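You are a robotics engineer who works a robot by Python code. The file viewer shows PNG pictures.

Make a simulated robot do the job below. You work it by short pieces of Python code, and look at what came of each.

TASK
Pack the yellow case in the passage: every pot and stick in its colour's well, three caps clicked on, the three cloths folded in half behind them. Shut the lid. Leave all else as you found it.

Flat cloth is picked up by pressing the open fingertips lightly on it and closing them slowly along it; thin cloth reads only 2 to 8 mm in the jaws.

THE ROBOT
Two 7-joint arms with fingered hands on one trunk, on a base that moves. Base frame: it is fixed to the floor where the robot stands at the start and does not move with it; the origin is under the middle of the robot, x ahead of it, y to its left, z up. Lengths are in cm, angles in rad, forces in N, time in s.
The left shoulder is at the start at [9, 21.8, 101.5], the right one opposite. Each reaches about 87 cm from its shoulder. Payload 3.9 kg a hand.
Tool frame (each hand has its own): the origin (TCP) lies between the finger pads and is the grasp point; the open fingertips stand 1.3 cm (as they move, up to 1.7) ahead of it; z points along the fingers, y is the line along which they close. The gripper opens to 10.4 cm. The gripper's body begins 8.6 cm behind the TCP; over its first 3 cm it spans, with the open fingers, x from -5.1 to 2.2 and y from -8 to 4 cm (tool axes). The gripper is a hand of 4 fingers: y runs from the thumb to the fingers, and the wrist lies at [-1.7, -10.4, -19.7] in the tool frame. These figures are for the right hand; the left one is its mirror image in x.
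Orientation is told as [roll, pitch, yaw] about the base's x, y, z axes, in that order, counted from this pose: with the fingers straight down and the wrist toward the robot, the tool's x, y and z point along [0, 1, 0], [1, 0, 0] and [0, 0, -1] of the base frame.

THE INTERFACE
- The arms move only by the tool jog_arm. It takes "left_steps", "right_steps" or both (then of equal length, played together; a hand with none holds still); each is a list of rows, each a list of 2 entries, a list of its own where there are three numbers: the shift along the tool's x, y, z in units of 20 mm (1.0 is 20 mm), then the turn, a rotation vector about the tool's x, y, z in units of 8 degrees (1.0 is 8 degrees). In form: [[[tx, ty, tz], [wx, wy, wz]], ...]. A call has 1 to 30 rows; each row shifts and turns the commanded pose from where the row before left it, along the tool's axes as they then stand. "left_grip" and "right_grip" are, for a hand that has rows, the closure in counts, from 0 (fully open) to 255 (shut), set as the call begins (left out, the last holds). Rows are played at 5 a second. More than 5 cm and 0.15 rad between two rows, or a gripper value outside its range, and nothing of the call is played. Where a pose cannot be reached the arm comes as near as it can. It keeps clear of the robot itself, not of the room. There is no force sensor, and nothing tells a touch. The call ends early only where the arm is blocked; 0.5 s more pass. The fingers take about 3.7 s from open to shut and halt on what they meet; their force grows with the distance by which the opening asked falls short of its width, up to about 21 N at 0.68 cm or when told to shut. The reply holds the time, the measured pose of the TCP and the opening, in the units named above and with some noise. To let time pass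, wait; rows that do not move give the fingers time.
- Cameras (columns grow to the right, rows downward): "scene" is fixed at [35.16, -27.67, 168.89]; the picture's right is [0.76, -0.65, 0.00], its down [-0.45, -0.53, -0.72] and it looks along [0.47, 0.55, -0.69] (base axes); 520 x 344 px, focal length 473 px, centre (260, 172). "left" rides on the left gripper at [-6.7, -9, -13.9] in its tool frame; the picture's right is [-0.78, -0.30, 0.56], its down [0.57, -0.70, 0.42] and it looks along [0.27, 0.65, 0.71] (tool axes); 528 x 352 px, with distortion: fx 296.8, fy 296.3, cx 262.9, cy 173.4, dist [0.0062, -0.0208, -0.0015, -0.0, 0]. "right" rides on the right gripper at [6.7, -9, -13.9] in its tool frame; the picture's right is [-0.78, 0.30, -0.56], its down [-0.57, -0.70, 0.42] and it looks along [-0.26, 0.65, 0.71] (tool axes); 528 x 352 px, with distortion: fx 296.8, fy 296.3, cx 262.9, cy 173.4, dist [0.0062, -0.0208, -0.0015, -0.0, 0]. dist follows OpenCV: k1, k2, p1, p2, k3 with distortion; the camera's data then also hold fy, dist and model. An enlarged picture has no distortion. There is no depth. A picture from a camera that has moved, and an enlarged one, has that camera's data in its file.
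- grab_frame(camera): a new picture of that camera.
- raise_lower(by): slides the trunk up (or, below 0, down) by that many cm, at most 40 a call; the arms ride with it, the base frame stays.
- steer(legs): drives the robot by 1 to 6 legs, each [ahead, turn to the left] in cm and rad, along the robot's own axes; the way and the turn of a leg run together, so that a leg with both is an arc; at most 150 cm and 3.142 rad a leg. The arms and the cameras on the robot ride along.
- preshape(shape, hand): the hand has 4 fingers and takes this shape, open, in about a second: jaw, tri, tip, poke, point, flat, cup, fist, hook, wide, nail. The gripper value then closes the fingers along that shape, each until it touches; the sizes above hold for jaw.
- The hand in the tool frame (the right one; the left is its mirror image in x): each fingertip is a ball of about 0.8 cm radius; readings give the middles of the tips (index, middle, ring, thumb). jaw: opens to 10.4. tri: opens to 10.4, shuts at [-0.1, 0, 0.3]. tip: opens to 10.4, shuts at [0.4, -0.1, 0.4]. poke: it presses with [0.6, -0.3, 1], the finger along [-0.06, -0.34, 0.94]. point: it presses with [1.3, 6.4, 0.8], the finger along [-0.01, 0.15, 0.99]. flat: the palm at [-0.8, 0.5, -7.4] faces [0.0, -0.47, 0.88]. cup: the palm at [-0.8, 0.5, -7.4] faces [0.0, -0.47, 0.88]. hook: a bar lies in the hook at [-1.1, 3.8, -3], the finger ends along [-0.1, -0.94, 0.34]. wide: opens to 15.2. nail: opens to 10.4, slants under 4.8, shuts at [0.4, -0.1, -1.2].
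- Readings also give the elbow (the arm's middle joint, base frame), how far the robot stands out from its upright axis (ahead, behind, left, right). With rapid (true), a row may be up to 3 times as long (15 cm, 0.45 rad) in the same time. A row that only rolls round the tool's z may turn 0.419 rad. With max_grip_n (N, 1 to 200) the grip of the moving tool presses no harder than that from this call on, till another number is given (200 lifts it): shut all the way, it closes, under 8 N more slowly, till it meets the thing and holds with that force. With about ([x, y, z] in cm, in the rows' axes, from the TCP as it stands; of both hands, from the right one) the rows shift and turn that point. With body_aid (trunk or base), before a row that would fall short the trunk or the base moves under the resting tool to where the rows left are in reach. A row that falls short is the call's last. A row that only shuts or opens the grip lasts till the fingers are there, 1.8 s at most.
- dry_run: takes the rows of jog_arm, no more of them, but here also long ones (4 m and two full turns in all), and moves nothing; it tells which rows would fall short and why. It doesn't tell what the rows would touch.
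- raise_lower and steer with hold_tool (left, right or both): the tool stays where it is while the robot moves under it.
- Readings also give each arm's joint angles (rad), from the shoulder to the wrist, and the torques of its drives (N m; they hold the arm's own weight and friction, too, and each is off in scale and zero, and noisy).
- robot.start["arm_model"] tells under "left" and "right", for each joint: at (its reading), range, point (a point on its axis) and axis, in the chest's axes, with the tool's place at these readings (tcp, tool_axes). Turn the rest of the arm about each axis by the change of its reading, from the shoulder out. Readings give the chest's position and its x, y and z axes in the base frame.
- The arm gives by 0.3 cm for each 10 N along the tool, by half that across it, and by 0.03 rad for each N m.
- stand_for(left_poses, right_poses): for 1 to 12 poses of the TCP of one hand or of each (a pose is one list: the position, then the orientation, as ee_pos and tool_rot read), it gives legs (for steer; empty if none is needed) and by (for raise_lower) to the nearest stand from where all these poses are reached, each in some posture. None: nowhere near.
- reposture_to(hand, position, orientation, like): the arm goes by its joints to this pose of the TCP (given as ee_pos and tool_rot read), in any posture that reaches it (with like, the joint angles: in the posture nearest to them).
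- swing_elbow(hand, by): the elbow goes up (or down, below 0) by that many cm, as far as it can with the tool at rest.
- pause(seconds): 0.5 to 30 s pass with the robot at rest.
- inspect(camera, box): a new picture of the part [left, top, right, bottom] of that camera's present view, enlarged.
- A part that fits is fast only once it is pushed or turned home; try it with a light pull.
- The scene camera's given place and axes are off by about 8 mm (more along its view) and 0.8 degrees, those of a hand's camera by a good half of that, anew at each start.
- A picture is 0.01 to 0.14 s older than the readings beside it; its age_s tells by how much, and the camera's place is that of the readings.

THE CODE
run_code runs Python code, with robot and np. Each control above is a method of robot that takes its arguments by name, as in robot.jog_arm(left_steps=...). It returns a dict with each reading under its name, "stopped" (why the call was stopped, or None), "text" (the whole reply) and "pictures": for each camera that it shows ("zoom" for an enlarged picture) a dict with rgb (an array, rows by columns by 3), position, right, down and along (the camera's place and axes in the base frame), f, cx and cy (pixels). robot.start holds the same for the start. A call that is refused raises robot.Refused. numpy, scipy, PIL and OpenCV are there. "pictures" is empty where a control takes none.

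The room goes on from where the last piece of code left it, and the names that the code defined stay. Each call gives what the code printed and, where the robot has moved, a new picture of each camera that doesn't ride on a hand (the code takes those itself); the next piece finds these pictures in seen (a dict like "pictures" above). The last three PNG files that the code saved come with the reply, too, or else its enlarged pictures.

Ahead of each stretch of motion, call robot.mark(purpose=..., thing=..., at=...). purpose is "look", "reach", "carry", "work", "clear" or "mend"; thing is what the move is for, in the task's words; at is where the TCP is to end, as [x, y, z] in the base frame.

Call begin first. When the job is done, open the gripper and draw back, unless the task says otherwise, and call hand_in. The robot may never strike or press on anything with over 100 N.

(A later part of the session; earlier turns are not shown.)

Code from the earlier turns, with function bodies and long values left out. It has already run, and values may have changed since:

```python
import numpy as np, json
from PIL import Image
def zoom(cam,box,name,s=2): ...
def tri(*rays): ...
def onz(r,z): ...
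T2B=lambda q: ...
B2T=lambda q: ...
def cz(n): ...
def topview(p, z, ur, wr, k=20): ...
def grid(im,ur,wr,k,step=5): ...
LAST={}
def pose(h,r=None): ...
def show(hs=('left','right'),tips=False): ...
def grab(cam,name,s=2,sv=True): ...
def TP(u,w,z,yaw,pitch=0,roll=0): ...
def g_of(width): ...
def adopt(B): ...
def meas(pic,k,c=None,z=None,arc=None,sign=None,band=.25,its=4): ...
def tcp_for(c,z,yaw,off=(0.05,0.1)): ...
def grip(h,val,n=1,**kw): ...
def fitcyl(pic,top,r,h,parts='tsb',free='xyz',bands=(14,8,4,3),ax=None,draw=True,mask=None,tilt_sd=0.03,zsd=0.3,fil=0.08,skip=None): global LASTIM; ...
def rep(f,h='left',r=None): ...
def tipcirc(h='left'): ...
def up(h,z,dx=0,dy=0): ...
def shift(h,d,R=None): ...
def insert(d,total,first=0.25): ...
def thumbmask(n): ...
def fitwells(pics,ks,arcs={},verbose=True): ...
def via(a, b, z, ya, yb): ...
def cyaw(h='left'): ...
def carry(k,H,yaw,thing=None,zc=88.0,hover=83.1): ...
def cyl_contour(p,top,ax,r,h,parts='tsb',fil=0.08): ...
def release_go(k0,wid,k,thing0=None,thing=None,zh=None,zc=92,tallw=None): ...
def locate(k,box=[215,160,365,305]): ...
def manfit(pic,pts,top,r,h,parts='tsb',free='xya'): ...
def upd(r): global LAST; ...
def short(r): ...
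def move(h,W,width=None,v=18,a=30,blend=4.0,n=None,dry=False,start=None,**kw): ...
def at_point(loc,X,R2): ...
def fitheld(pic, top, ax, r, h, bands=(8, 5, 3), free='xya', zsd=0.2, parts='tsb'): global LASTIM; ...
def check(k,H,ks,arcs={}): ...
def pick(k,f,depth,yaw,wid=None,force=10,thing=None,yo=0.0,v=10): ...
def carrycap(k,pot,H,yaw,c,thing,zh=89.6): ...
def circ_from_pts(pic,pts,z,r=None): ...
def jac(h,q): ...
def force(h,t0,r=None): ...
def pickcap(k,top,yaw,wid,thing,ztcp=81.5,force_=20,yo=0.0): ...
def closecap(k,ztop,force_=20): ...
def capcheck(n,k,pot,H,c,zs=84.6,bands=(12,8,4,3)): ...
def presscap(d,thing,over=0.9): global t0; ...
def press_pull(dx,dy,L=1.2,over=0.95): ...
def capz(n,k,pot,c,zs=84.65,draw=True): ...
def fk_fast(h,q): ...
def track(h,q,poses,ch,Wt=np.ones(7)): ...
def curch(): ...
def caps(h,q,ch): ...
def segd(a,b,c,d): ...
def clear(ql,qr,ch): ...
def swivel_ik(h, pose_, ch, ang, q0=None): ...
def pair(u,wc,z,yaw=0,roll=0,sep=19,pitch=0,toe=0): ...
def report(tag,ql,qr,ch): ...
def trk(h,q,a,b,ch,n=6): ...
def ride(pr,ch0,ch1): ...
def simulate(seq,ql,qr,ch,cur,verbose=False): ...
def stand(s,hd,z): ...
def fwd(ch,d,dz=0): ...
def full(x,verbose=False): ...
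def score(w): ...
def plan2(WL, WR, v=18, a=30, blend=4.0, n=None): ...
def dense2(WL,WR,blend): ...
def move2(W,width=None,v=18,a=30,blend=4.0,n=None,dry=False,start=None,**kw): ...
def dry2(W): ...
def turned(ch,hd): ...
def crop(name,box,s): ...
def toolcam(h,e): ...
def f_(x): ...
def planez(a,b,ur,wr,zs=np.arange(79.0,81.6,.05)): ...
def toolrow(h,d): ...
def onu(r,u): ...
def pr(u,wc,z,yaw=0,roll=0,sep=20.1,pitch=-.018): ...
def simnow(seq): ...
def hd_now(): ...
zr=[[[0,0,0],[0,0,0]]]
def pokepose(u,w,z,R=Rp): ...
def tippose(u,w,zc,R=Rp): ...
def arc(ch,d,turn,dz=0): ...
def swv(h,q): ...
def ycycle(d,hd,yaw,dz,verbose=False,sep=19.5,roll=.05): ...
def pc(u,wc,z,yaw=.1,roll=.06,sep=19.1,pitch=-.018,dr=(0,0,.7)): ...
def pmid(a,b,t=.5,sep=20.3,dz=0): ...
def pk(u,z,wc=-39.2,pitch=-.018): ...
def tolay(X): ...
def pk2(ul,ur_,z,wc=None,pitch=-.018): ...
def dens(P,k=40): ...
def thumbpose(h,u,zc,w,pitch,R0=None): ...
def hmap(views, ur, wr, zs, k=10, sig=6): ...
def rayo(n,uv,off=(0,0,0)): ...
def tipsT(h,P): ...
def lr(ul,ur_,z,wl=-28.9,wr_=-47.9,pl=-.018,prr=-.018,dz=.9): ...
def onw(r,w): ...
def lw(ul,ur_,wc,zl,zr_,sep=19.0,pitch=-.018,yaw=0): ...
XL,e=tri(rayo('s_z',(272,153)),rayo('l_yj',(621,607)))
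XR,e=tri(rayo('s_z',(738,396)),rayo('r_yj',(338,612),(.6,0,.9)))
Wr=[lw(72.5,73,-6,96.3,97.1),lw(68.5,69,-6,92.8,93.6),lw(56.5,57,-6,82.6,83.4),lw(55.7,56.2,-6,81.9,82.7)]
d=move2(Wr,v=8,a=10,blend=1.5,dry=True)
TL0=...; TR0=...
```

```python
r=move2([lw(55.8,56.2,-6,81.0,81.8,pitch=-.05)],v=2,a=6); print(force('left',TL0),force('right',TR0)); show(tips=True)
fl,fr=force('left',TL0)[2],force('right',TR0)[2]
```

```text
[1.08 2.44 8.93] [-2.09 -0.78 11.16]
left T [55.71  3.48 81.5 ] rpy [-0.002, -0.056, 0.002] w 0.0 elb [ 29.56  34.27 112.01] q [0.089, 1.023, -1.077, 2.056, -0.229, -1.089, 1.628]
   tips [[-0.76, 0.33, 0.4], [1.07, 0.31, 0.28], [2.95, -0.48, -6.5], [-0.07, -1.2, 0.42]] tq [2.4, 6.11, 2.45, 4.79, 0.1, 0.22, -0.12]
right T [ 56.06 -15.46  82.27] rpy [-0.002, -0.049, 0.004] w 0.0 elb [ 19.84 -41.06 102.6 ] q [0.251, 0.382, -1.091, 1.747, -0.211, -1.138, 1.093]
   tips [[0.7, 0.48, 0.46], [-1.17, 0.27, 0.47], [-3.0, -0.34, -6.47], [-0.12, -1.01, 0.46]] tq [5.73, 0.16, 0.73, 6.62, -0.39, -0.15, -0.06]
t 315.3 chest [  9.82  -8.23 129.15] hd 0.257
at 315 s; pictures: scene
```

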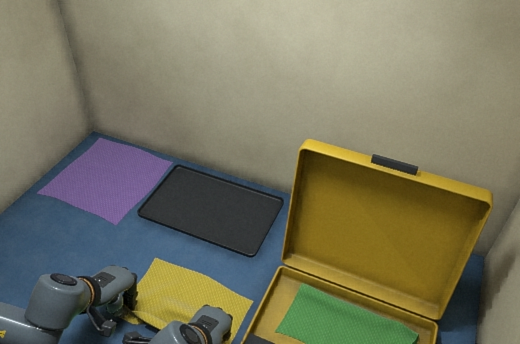

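```python
def crow(h,d,n): return [[(pose(h)[1].T@T2B(d)/2/n).tolist(),[0,0,0]]]*n
r=upd(robot.jog_arm(left_steps=crow('left',[-2.5,0,0.1],9),right_steps=crow('right',[-2.5,0,0.1],9),left_grip=g_of(5.0),right_grip=g_of(5.0)))
print(force('left',TL0),force('right',TR0)); show(tips=True)
grab('left','l_yl'); grab('right','r_yl'); grab('scene','s_yl',sv=False)
ur,wr=(42,76),(-22,12)
Image.fromarray(np.hstack([grid(topview(cz(n),z,ur,wr,15),ur,wr,15) for n,z in [('l_yl',79.6),('r_yl',80.5),('s_yl',79.9)]])).save('tv.png')
```

```text
[3.83 0.84 1.16] [ 1.56 -1.48 -2.13]
left T [53.22  3.51 81.21] rpy [-0.001, -0.054, 0.0] w 5.12 elb [ 28.13  34.77 111.99] q [0.03, 1.031, -1.089, 2.096, -0.297, -1.107, 1.656]
   tips [[-1.02, 3.25, 0.36], [1.16, 3.24, 0.51], [2.92, -0.62, -5.4], [-0.04, -3.43, 0.33]] tq [3.46, 6.06, 3.59, 6.47, -0.67, -0.1, -0.12]
right T [ 53.57 -15.56  81.77] rpy [-0.002, -0.047, 0.004] w 5.12 elb [ 17.73 -41.69 102.29] q [0.19, 0.414, -1.112, 1.805, -0.267, -1.141, 1.112]
   tips [[1.02, 3.24, 0.41], [-1.07, 3.22, 0.41], [-3.02, -0.64, -5.39], [-0.09, -3.37, 0.22]] tq [9.33, -3.94, 2.0, 11.31, -1.69, 0.35, 0.01]
t 317.5 chest [ 10.06  -8.27 129.11] hd 0.257
at 317 s; pictures: scene, l_yl.png, r_yl.png, tv.png
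```

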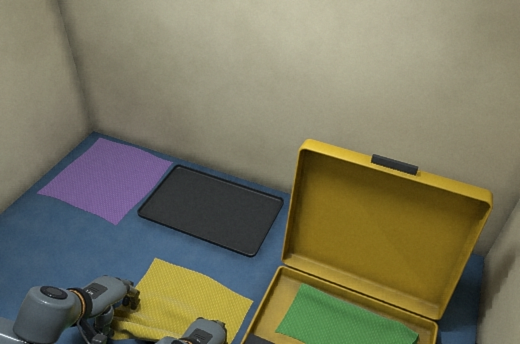

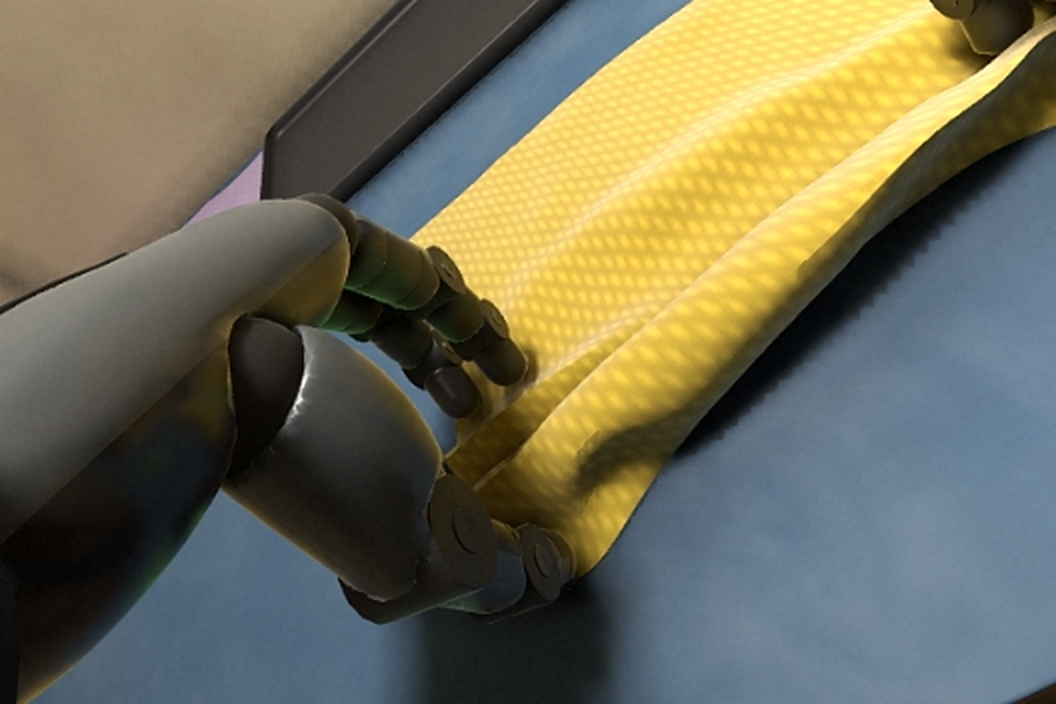

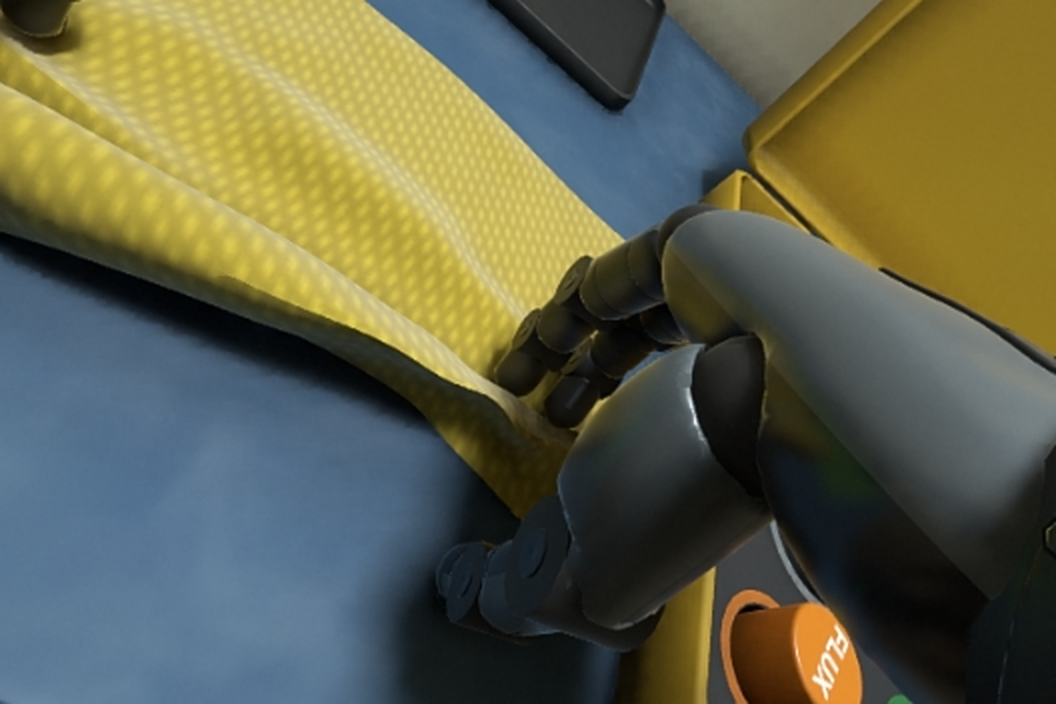

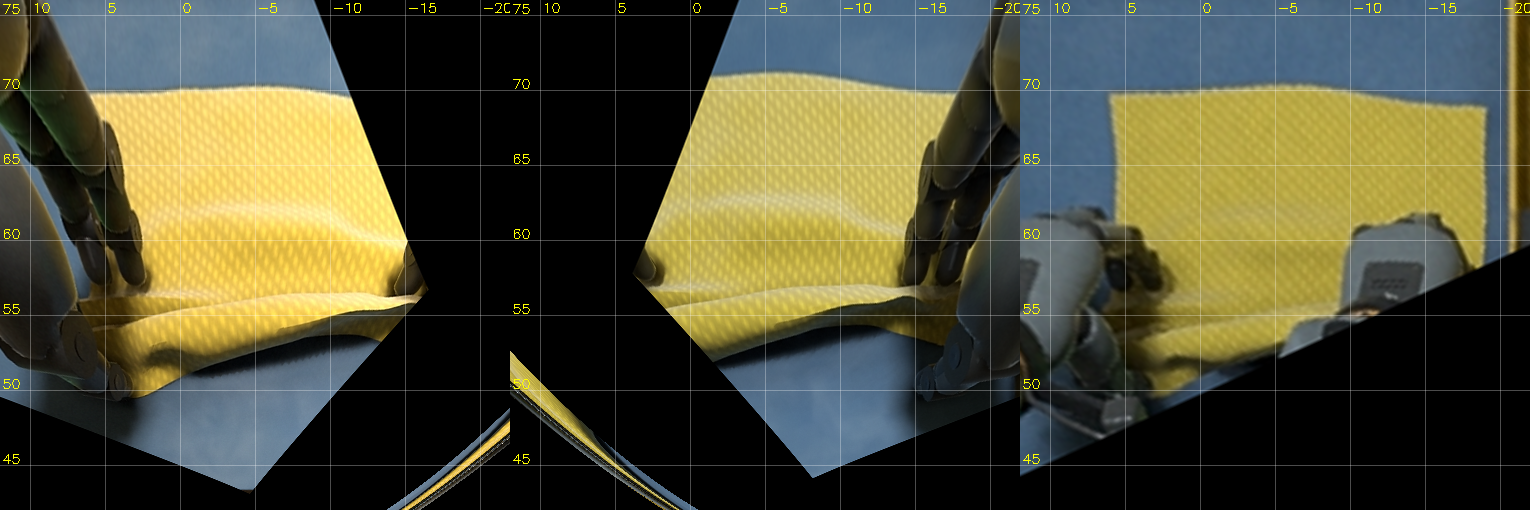

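```python
r=move('right',[TP(54.4,-16.0,83.2,0,-.08,0),TP(55.4,-16.4,83.0,0,-.12,0)],width=2.0,v=3,a=8,blend=.6,n=7)
TR0=np.array(LAST['right_joint torques'])
r=move('right',[TP(55.5,-16.4,81.55,0,-.12,0)],v=2,a=6); print(force('right',TR0)); show(('right',),tips=True)
grab('right','r_ym')
```

```text
[-2.68 -0.95  9.04]
right T [ 55.42 -16.36  81.88] rpy [0.004, -0.119, -0.003] w 2.04 elb [ 17.98 -42.05 102.5 ] q [0.201, 0.426, -1.103, 1.765, -0.325, -1.068, 1.161]
   tips [[0.92, 1.75, 0.4], [-1.12, 1.75, 0.35], [-3.02, -0.64, -5.39], [-0.09, -1.75, 0.27]] tq [7.56, -1.92, 1.36, 8.59, -0.62, 0.17, -0.03]
t 321.0 chest [  9.94  -8.23 129.11] hd 0.256
at 321 s; pictures: scene, r_ym.png
```

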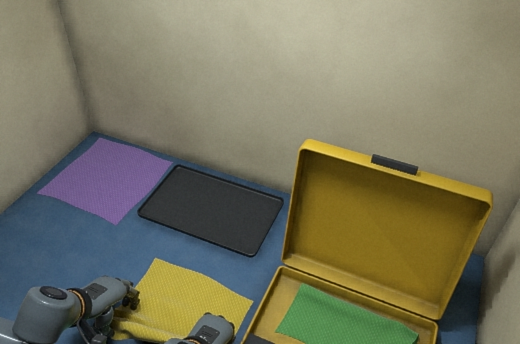

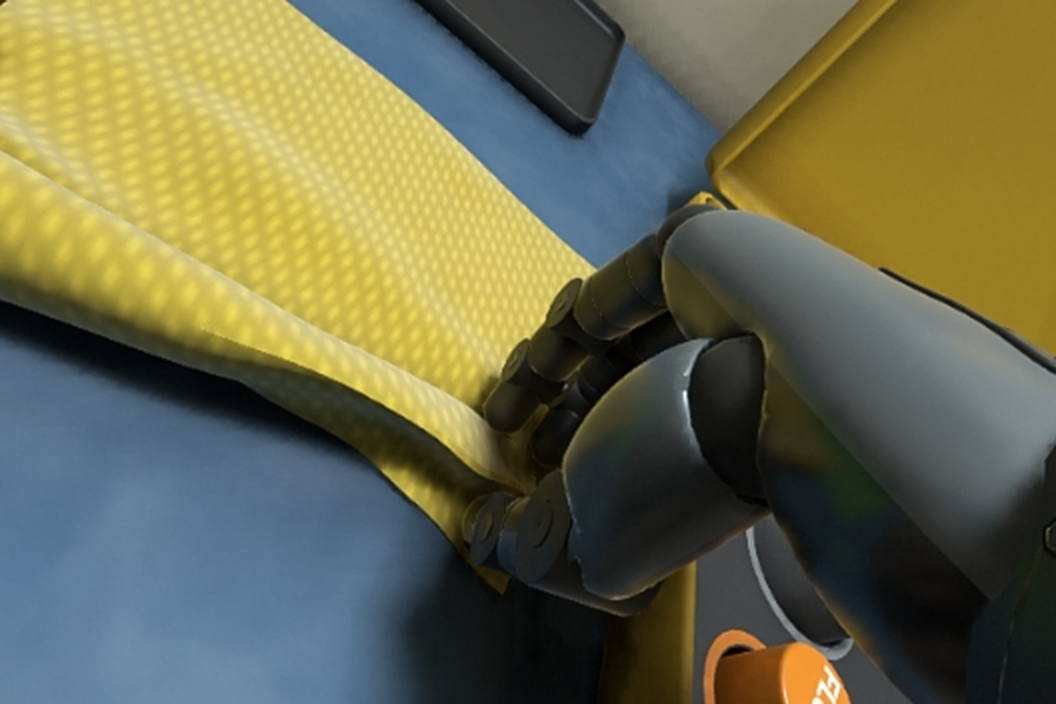

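```python
r=upd(robot.jog_arm(left_steps=crow('left',[-1.6,0,0.0],6)+zr*5,right_steps=crow('right',[-3.3,0,0.45],11),left_grip=g_of(8.0),right_grip=g_of(8.0)))
print(force('left',TL0),force('right',TR0)); show(tips=True)
grab('left','l_yn'); grab('right','r_yn'); grab('scene','s_yn',sv=False)
ur,wr=(42,76),(-22,12)
Image.fromarray(np.hstack([grid(topview(cz(n),z,ur,wr,15),ur,wr,15) for n,z in [('l_yn',79.6),('r_yn',80.5),('s_yn',79.9)]])).save('tv.png')
```

```text
[ 2.78  0.47 -0.75] [ 4.14  0.64 -1.89]
left T [51.61  3.48 81.18] rpy [-0.004, -0.052, 0.0] w 7.88 elb [ 27.5   35.08 112.31] q [0.007, 1.042, -1.114, 2.117, -0.333, -1.119, 1.682]
   tips [[-1.15, 4.71, 0.33], [1.11, 4.69, 0.47], [2.92, -0.62, -5.4], [0.05, -4.83, 0.31]] tq [3.93, 6.7, 4.61, 6.55, -1.22, -0.05, -0.03]
right T [ 52.16 -16.39  82.12] rpy [0.002, -0.119, -0.003] w 8.08 elb [ 15.39 -42.78 102.6 ] q [0.124, 0.466, -1.126, 1.85, -0.389, -1.091, 1.175]
   tips [[1.12, 4.82, 0.43], [-1.04, 4.85, 0.42], [-3.02, -0.64, -5.39], [0.03, -4.91, 0.3]] tq [7.61, -3.08, 1.66, 11.88, -1.82, 0.28, -0.03]
t 323.7 chest [ 10.01  -8.24 129.2 ] hd 0.256
at 324 s; pictures: scene, l_yn.png, r_yn.png, tv.png
```

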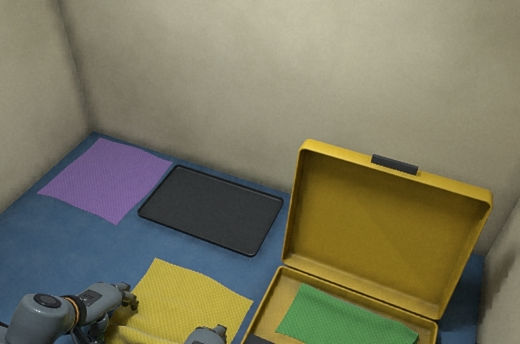

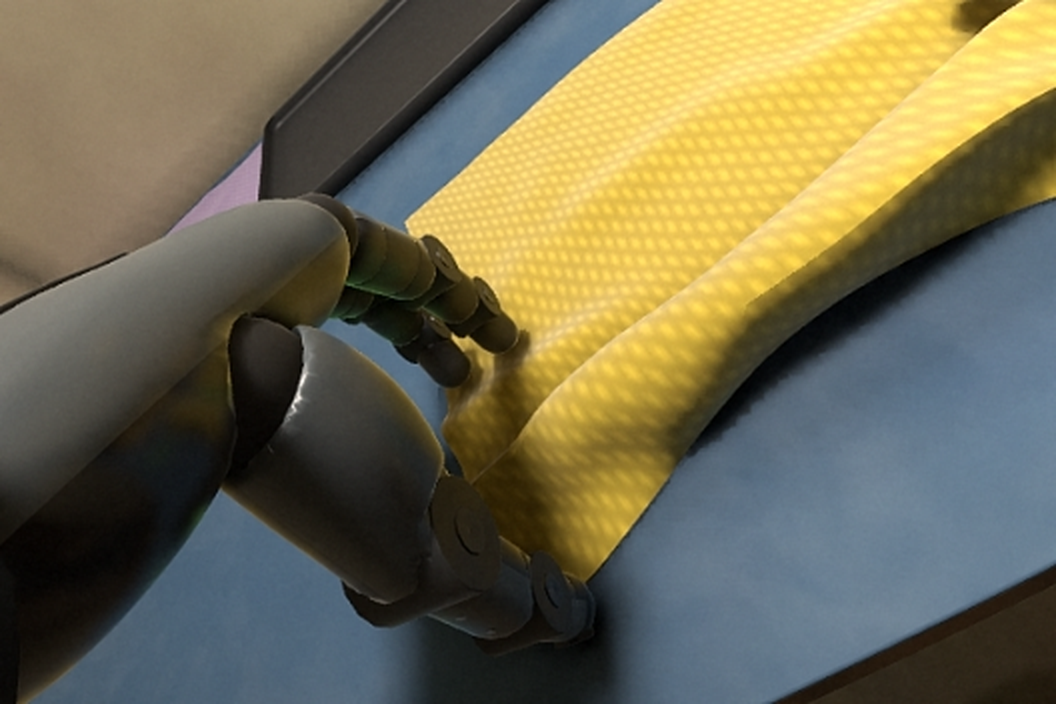

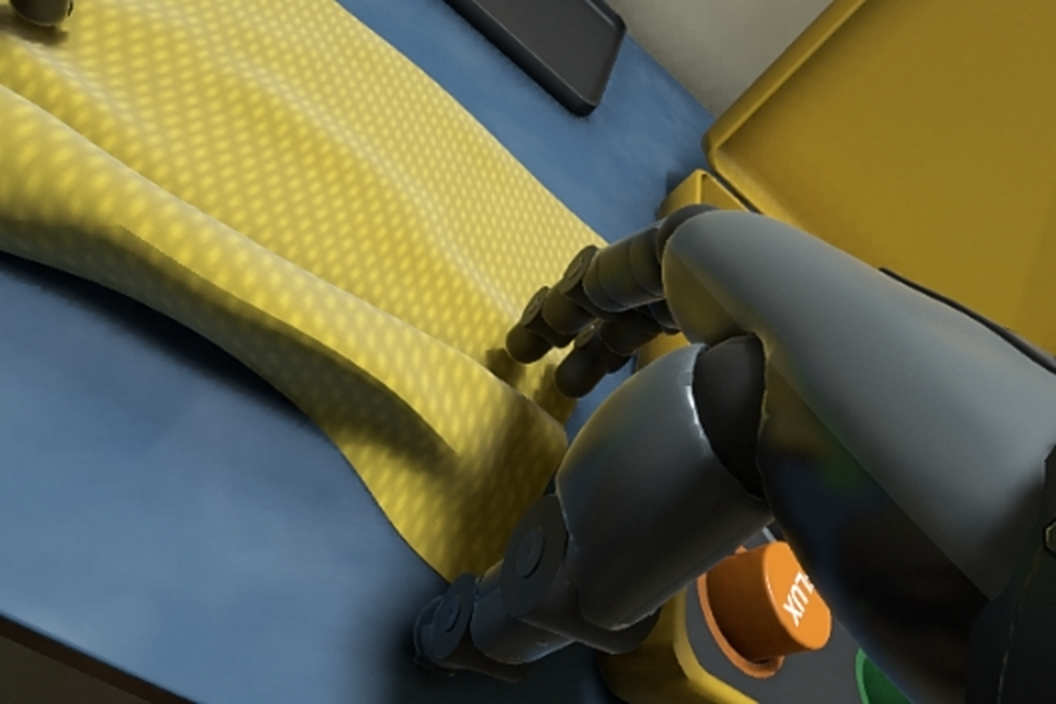

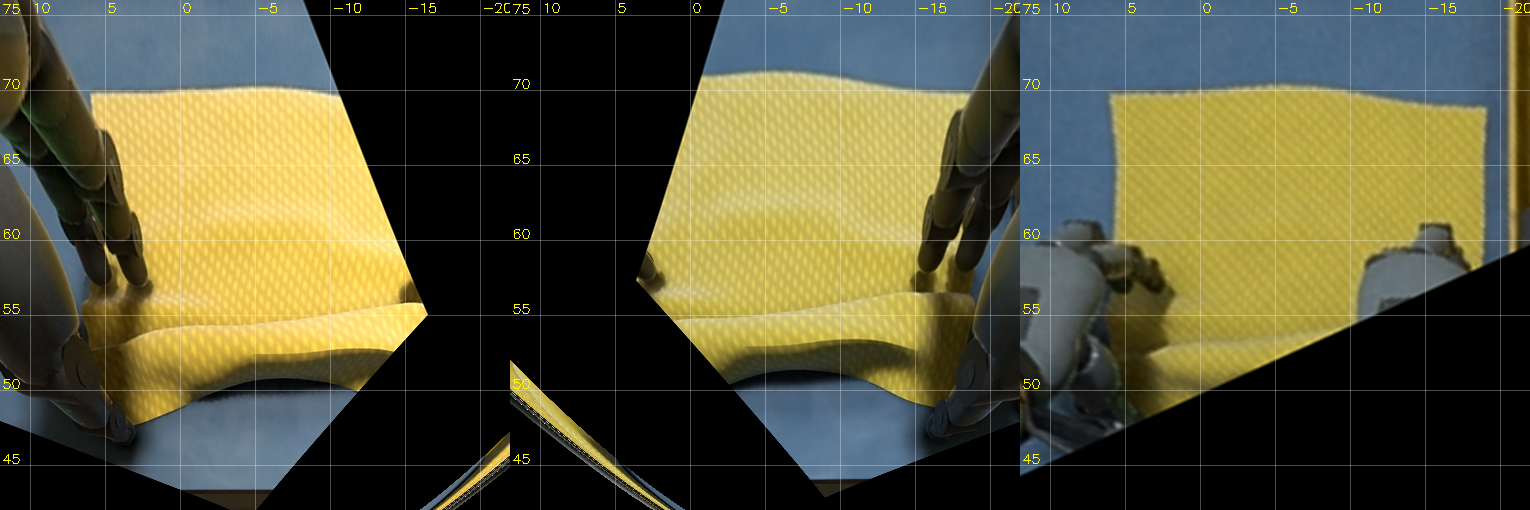

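```python
def move2w(W,wl,wr_,**kw):
    return move2(W,left_grip=g_of(wl) if wl>0 else 255,right_grip=g_of(wr_) if wr_>0 else 255,**kw)
r=move2([(shift('left',[0,0,3.2]),shift('right',[0,0,3.2]))],v=8,a=20)
r=move2w([lw(57.5,57.6,-6.6,84.2,84.9,sep=20)],3.8,1.2,v=5,a=8,n=10)
show(tips=True)
grab('left','l_yo'); grab('right','r_yo'); grab('scene','s_yo',sv=False)
ur,wr=(46,74),(-22,10); zs=np.arange(79.0,84,.1)
for views in ([('l_yn',(0,0,0)),('l_yo',(0,0,0))],[('r_yn',(0,0,0)),('r_yo',(0,0,0))]):
    H,C=hmap(views,ur,wr,zs,sig=6)
    print('     ',' '.join(f'{w:5d}' for w in range(6,-21,-2)))
    for u in range(71,52,-1):
        print(u,'  ',' '.join((f'{H[int((ur[1]-u)*10),int((wr[1]-w)*10)]:5.1f}' if C[int((ur[1]-u)*10),int((wr[1]-w)*10)]>.6 else '    .') for w in range(6,-21,-2)))
```

```text
left T [57.48  3.46 84.15] rpy [-0.007, -0.017, 0.004] w 3.8 elb [ 30.95  34.61 113.21] q [0.138, 1.061, -1.031, 2.119, -0.079, -1.126, 1.559]
   tips [[-0.93, 2.74, 0.42], [1.09, 2.7, 0.38], [2.92, -0.62, -5.4], [0.04, -2.8, 0.3]] tq [6.15, 6.66, 6.37, 7.06, -1.49, 0.15, 0.01]
right T [ 57.56 -16.54  84.87] rpy [0.003, -0.021, 0.002] w 1.18 elb [ 20.99 -41.61 103.09] q [0.29, 0.394, -1.038, 1.803, -0.112, -1.203, 1.025]
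   tips [[0.76, 1.37, 0.4], [-1.09, 1.46, 0.41], [-3.02, -0.64, -5.39], [0.03, -1.44, 0.25]] tq [10.96, -3.17, 2.72, 11.42, -1.82, 0.45, 0.02]
t 327.2 chest [ 10.06  -8.22 129.14] hd 0.256
          6     4     2     0    -2    -4    -6    -8   -10   -12   -14   -16   -18   -20
71        .     .  79.6  79.7  79.6  79.6  79.6  79.5     .     .     .     .     .     .
70        .     .  79.6  79.7  79.6  79.6  79.6  79.6     .     .     .     .     .     .
69        .     .  79.6  79.7  79.6  79.6  79.6  79.6     .     .     .     .     .     .
68        .     .  79.7  79.7  79.7  79.7  79.6  79.6     .     .     .     .     .     .
67        .     .     .  79.7  79.7  79.7  79.6  79.6     .     .     .     .     .     .
66        .     .     .  79.7  79.7  79.7  79.6  79.6     .     .     .     .     .     .
65        .     .     .  81.0  80.9  80.9  79.6  79.6  79.6     .     .     .     .     .
64        .     .     .  81.0  81.0  80.9  79.6  79.6  79.6     .     .     .     .     .
63        .     .     .  79.8  79.7  81.0  80.9  79.7  79.6     .     .     .     .     .
62        .     .     .  79.8  79.8  81.0  80.9  80.8  79.7     .     .     .     .     .
61        .     .     .  79.8  79.9  79.9  79.9  79.9  79.8     .     .     .     .     .
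60        .     .     .  79.8  79.9  79.9  79.9  79.9  80.0     .     .     .     .     .
59        .     .     .  79.8  79.7  79.7  79.7  79.8  80.0     .     .     .     .     .
58        .     .     .  79.7  79.7  79.7  79.7  79.7  79.8     .     .     .     .     .
57        .     .     .  79.7  79.7  79.7  79.7  79.7  79.7     .     .     .     .     .
56        .     .     .     .  83.1  79.7  79.7  79.7     .     .     .     .     .     .
55        .     .     .     .  83.0  83.0  81.3  81.3     .     .     .     .     .     .
54        .     .     .     .     .     .  81.5     .     .     .     .     .     .     .
53        .     .     .     .  81.9     .  81.7     .     .     .     .     .     .     .
          6     4     2     0    -2    -4    -6    -8   -10   -12   -14   -16   -18   -20
71        .     .     .     .     .  80.7  80.7  80.7  80.7  80.7  80.7  80.7     .     .
70        .     .     .     .     .  80.7  79.0  79.0  80.7  80.7  80.7  80.7     .     .
69        .     .     .     .     .  79.0  79.0  79.0  79.0  79.1  79.1  80.7     .     .
68        .     .     .     .     .  80.5  79.0  79.0  79.1  79.1  79.1     .     .     .
67        .     .     .     .     .  80.5  80.5  79.0  79.0  79.1  79.1     .     .     .
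66        .     .     .     .  80.5  80.4  80.4  79.0  79.0  79.0  79.1  81.7     .     .
65        .     .     .     .     .  80.5  80.4  80.4  79.1  79.0  79.0  82.1     .     .
64        .     .     .     .     .  81.8  81.7  80.4  80.4  79.0  79.0  82.5     .     .
63        .     .     .     .  81.8  81.9  81.8  80.5  80.5  80.4  79.1     .  80.1     .
62        .     .     .     .  81.9  81.8  81.8  81.7  80.6  80.5  83.4     .  80.8     .
61        .     .     .     .     .  80.7  83.9  82.8  80.7  80.6  83.4     .     .     .
60        .     .     .     .     .  80.5  80.5  80.6  80.7  80.7     .     .     .     .
59        .     .     .     .     .  82.2  82.2  82.2  82.2  80.7     .     .     .     .
58        .     .     .     .     .  80.4  80.4  80.4  82.2  80.5     .     .     .     .
57        .     .     .     .     .     .  80.4  80.4  82.1  82.2     .     .     .     .
56        .     .     .     .     .     .  83.7  81.9  82.0  82.0     .     .     .     .
55        .     .     .     .     .     .  83.7  82.1     .     .     .     .     .     .
54        .     .     .     .     .     .     .  82.3  82.4     .     .     .     .     .
53        .     .     .     .     .     .     .     .     .  82.9  82.6     .     .     .
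at 327 s; pictures: scene, l_yo.png, r_yo.png
```

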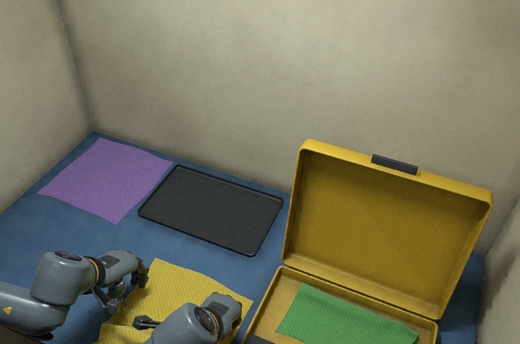

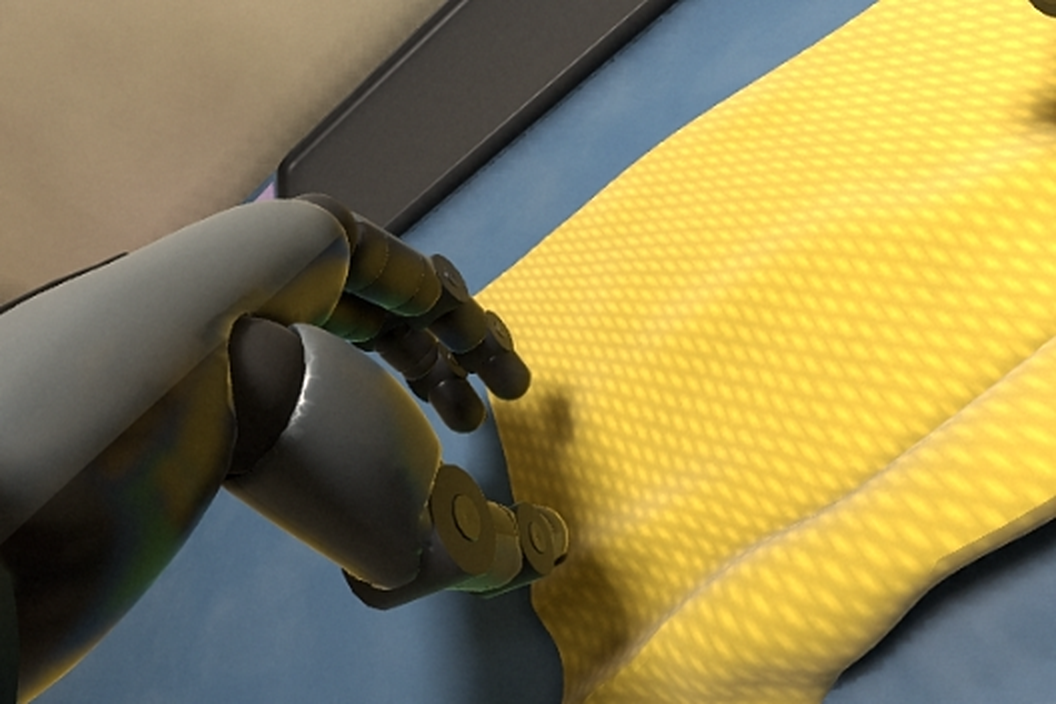

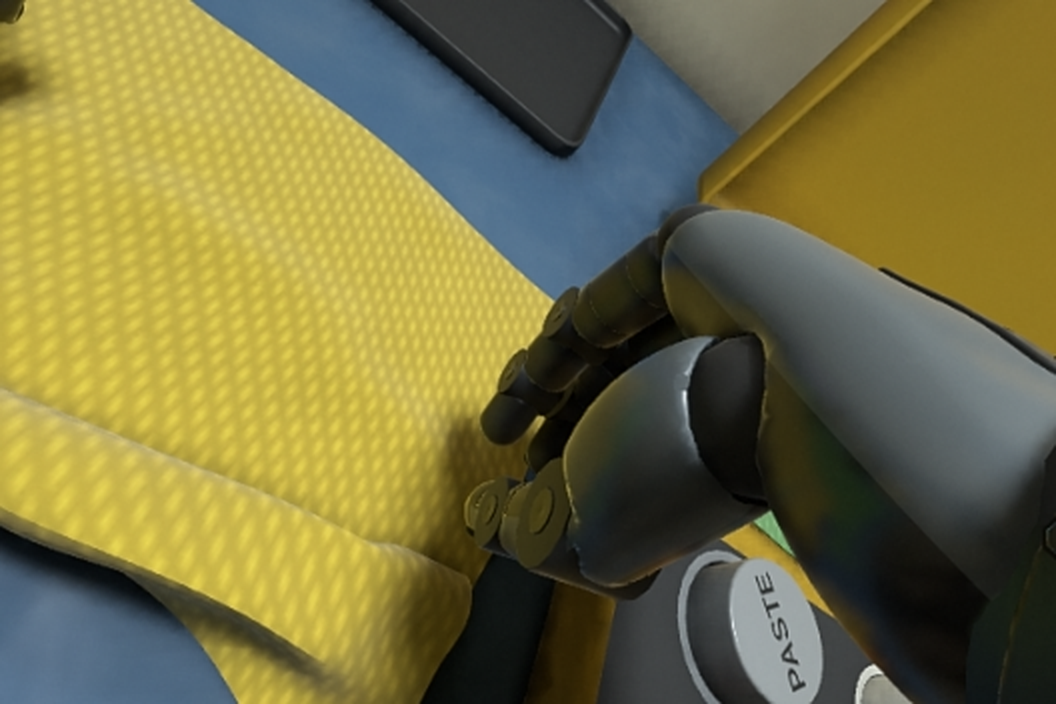

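```python
print([B2T(onz(rayo('r_yo',uv),82.3)).round(1) for uv in [(440,565),(380,545),(470,585)]])
r=move2([lw(57.7,57.8,-6.6,81.55,82.25,sep=20)],v=5,a=10)
r=upd(robot.jog_arm(left_steps=zr*5,right_steps=zr*5,right_grip=g_of(3.8)))
TL0,TR0=np.array(LAST['left_joint torques']),np.array(LAST['right_joint torques'])
r=move2([lw(57.7,57.8,-6.6,80.85,81.52,sep=20)],v=1.5,a=8)
show(tips=True); print(force('left',TL0),force('right',TR0))
grab('left','l_yp'); grab('right','r_yp'); grab('scene','s_yp',sv=False)
```

```text
[array([ 54.9, -16.5,  82.3]), array([ 54.5, -14.5,  82.3]), array([ 54.8, -17.6,  82.3])]
left T [57.71  3.37 81.09] rpy [0.005, -0.021, -0.007] w 3.78 elb [ 30.76  33.57 111.71] q [0.136, 1.0, -1.059, 2.011, -0.131, -1.073, 1.562]
   tips [[-0.93, 2.74, 0.42], [1.09, 2.7, 0.38], [2.92, -0.62, -5.4], [-0.01, -2.65, 0.31]] tq [5.45, 6.82, 4.83, 6.26, -0.8, 0.12, -0.08]
right T [ 57.76 -16.61  81.7 ] rpy [-0.002, -0.015, 0.004] w 3.76 elb [ 21.07 -41.21 103.  ] q [0.295, 0.382, -1.065, 1.702, -0.131, -1.124, 1.059]
   tips [[0.86, 2.68, 0.34], [-1.16, 2.57, 0.42], [-3.02, -0.64, -5.39], [-0.05, -2.79, 0.2]] tq [9.66, -2.93, 1.83, 9.35, -1.05, 0.16, -0.03]
t 331.9 chest [  9.96  -8.24 129.13] hd 0.257
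[-0.32  0.28  3.75] [-1.32 -0.62  5.24]
at 332 s; pictures: scene, l_yp.png, r_yp.png
```

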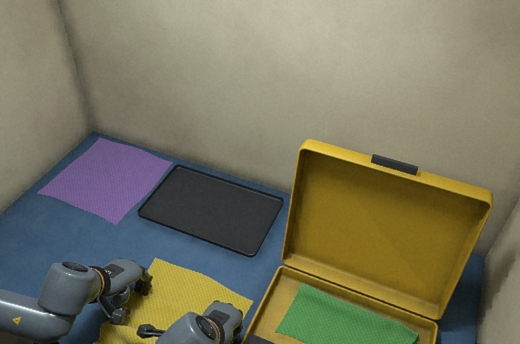

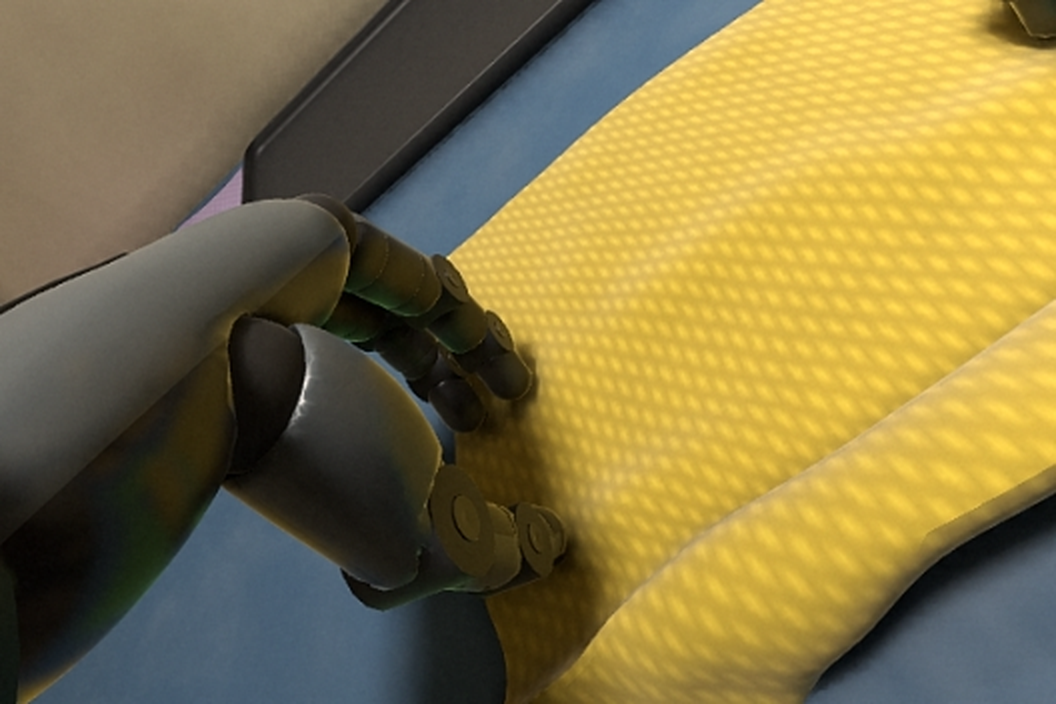

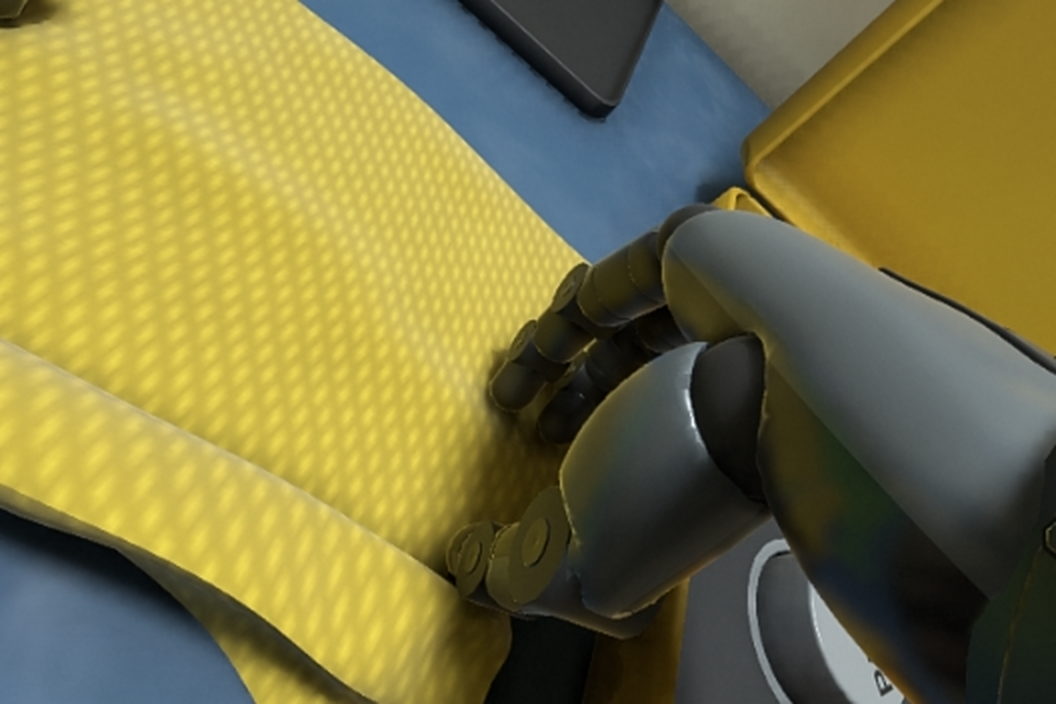

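```python
r=upd(robot.jog_arm(left_steps=zr*11,right_steps=zr*11,left_grip=255,right_grip=255))
show(tips=True); print(force('left',TL0),force('right',TR0))
grab('left','l_yq'); grab('right','r_yq'); grab('scene','s_yq',sv=False)
ur,wr=(46,76),(-22,12)
Image.fromarray(np.hstack([grid(topview(cz(n),z,ur,wr,15),ur,wr,15) for n,z in [('l_yq',79.65),('r_yq',80.5),('s_yq',79.9)]])).save('tv.png')
```

```text
left T [57.7   3.41 80.91] rpy [0.005, -0.023, -0.007] w 0.0 elb [ 30.68  33.6  111.71] q [0.134, 0.998, -1.059, 2.007, -0.138, -1.072, 1.566]
   tips [[-0.76, -0.16, 0.29], [1.07, -0.51, 0.12], [2.98, -0.6, -6.25], [0.0, -1.0, 0.11]] tq [6.1, 6.68, 6.14, 6.84, -1.34, 0.04, -0.02]
right T [ 57.79 -16.61  81.7 ] rpy [0.0, -0.023, -0.001] w 0.0 elb [ 20.96 -41.18 103.  ] q [0.291, 0.38, -1.065, 1.702, -0.141, -1.121, 1.066]
   tips [[0.81, -0.03, 0.29], [-1.14, -0.22, 0.28], [-3.04, -0.72, -6.16], [0.0, -1.69, 0.22]] tq [8.3, -1.16, 1.51, 8.83, -0.94, 0.19, -0.06]
t 334.8 chest [  9.98  -8.23 129.12] hd 0.256
[-0.39 -0.15  0.5 ] [-1.77 -0.05  7.59]
at 335 s; pictures: scene, l_yq.png, r_yq.png, tv.png
```

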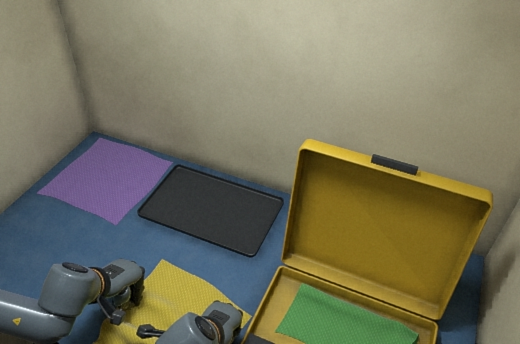

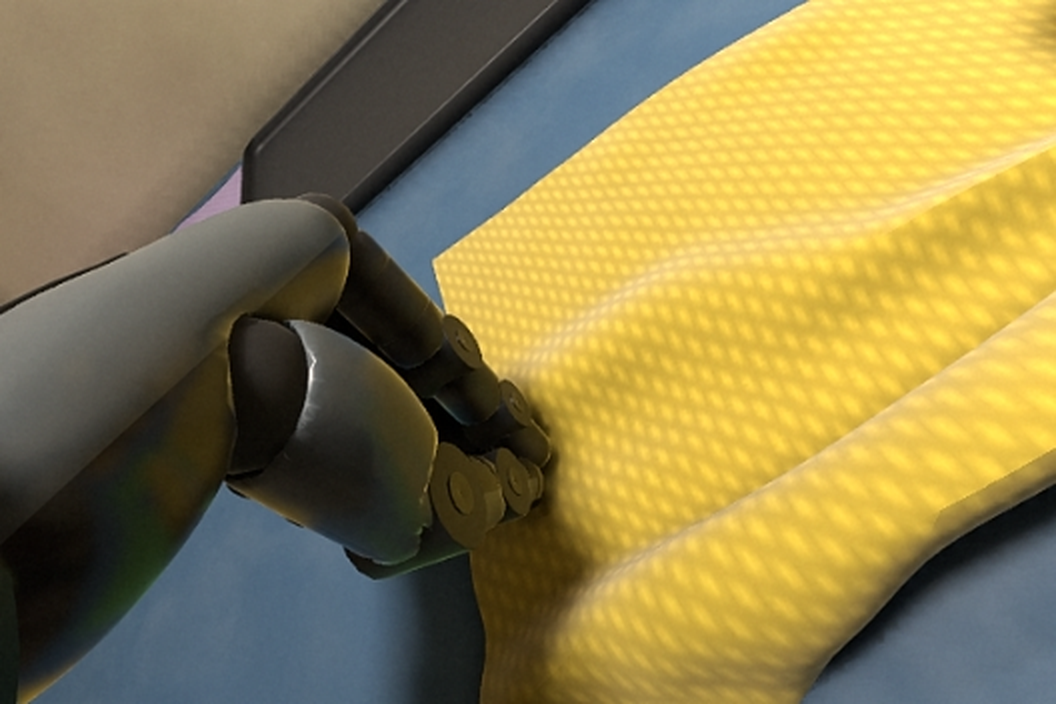

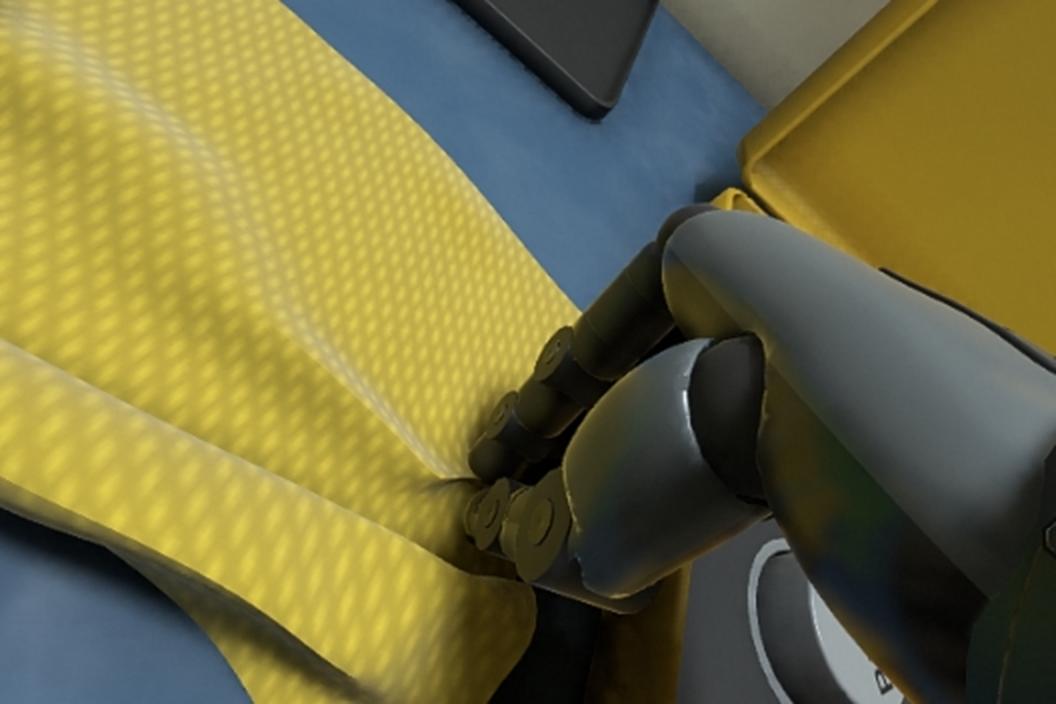

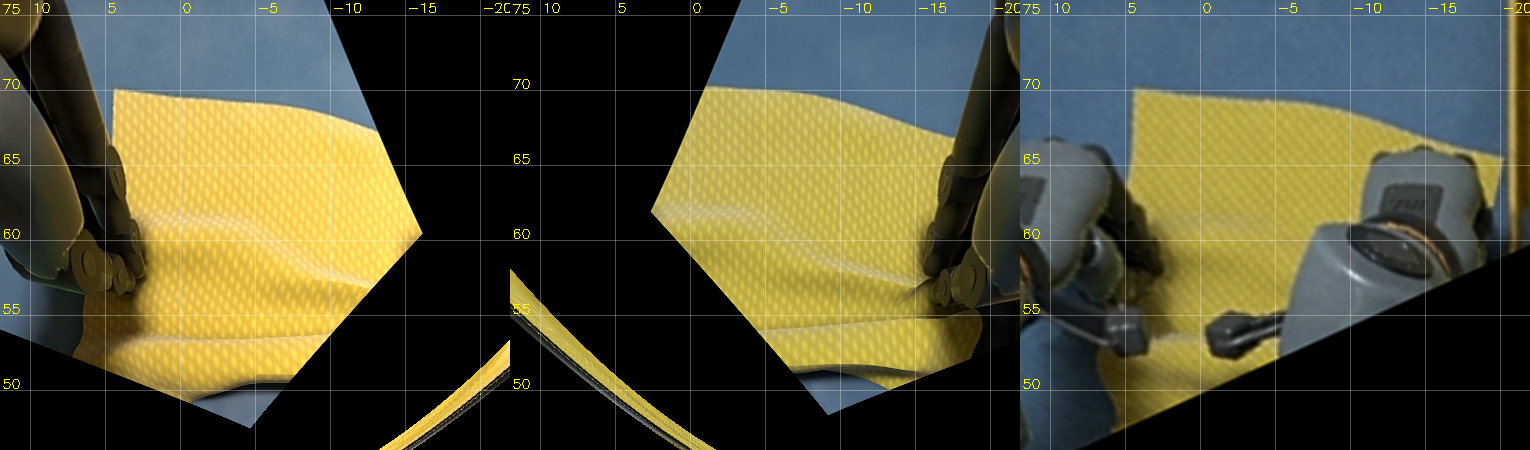

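```python
r=move('left',[TP(57.9,3.2,82.3,0,0,0)],v=5,a=15)
r=move('left',[TP(58.5,2.7,82.0,0,.015,0)],width=4.2,v=2,a=8,n=7)
TL0=np.array(LAST['left_joint torques']); print(LAST['left_fingertips'],LAST['left_width'])
r=move('left',[TP(58.5,2.7,80.75,0,.015,0)],v=2,a=8)
show(('left',),tips=True); print(force('left',TL0))
grab('left','l_yr')
```

```text
[[-0.88, 2.91, 0.34], [1.1, 2.78, 0.42], [3.04, -0.74, -5.4], [0.01, -2.94, 0.32]] 4.02
left T [58.58  2.67 81.03] rpy [-0.004, 0.011, -0.003] w 4.02 elb [ 31.82  32.95 111.6 ] q [0.183, 0.983, -1.065, 1.99, -0.056, -1.08, 1.536]
   tips [[-0.98, 2.8, 0.45], [1.05, 2.82, 0.29], [3.04, -0.74, -5.4], [0.01, -2.94, 0.32]] tq [5.22, 5.53, 4.89, 5.07, -0.69, 0.2, -0.04]
t 338.9 chest [  9.91  -8.23 129.13] hd 0.257
[-2.03  1.66  8.27]
at 339 s; pictures: scene, l_yr.png
```

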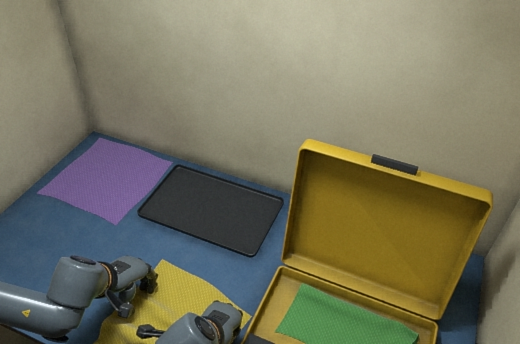

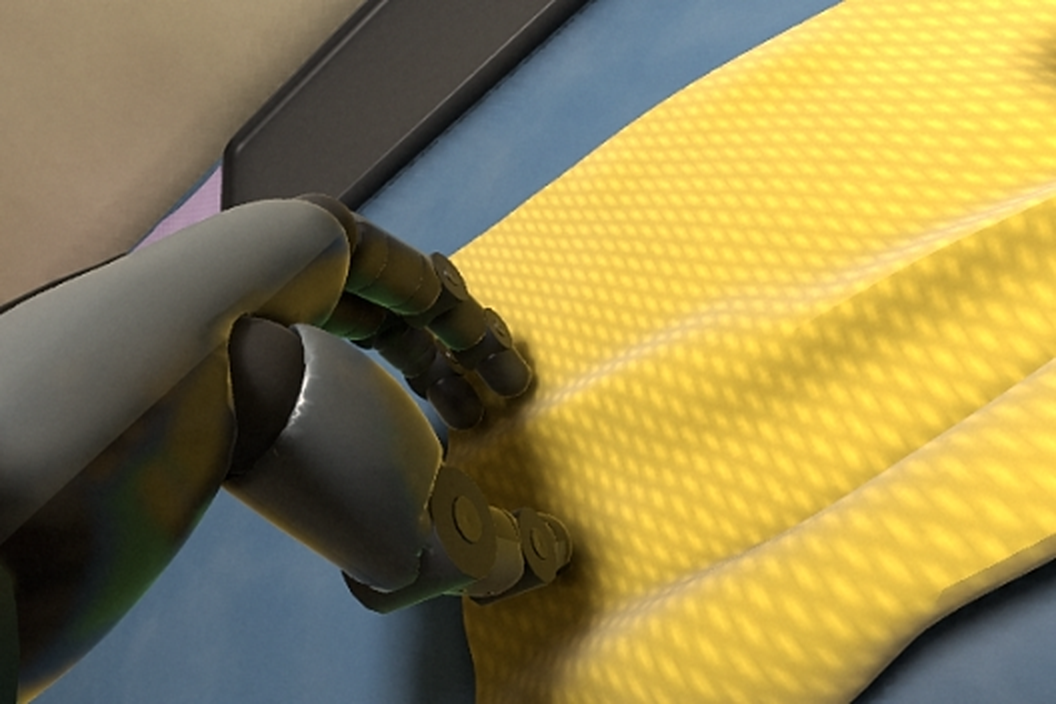

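```python
r=upd(robot.jog_arm(left_steps=zr*12,left_grip=255))
show(tips=True); print(force('left',TL0))
grab('left','l_ys'); grab('right','r_ys'); grab('scene','s_ys',sv=False)
Image.fromarray(np.hstack([grid(topview(cz(n),z,ur,wr,15),ur,wr,15) for n,z in [('l_ys',79.65),('r_ys',80.5),('s_ys',79.9)]])).save('tv.png')
```

```text
left T [58.69  2.65 81.13] rpy [-0.002, 0.005, -0.003] w 0.26 elb [ 31.91  32.9  111.6 ] q [0.183, 0.981, -1.063, 1.99, -0.061, -1.084, 1.538]
   tips [[-0.78, 1.41, 0.42], [1.09, 1.51, 0.09], [2.99, -0.72, -5.86], [0.03, 0.01, 0.2]] tq [4.14, 6.36, 3.46, 4.69, -0.23, -0.15, -0.12]
right T [ 57.75 -16.6   81.75] rpy [0.0, -0.023, -0.001] w 0.0 elb [ 20.96 -41.18 103.  ] q [0.291, 0.38, -1.065, 1.702, -0.141, -1.121, 1.066]
   tips [[0.81, -0.03, 0.29], [-1.14, -0.22, 0.28], [-2.97, -0.51, -6.51], [0.01, -1.62, 0.34]] tq [8.59, -1.78, 1.63, 8.24, -0.9, 0.12, -0.07]
t 342.0 chest [  9.91  -8.24 129.12] hd 0.257
[0.27 0.03 8.76]
at 343 s; pictures: scene, l_ys.png, r_ys.png, tv.png
```

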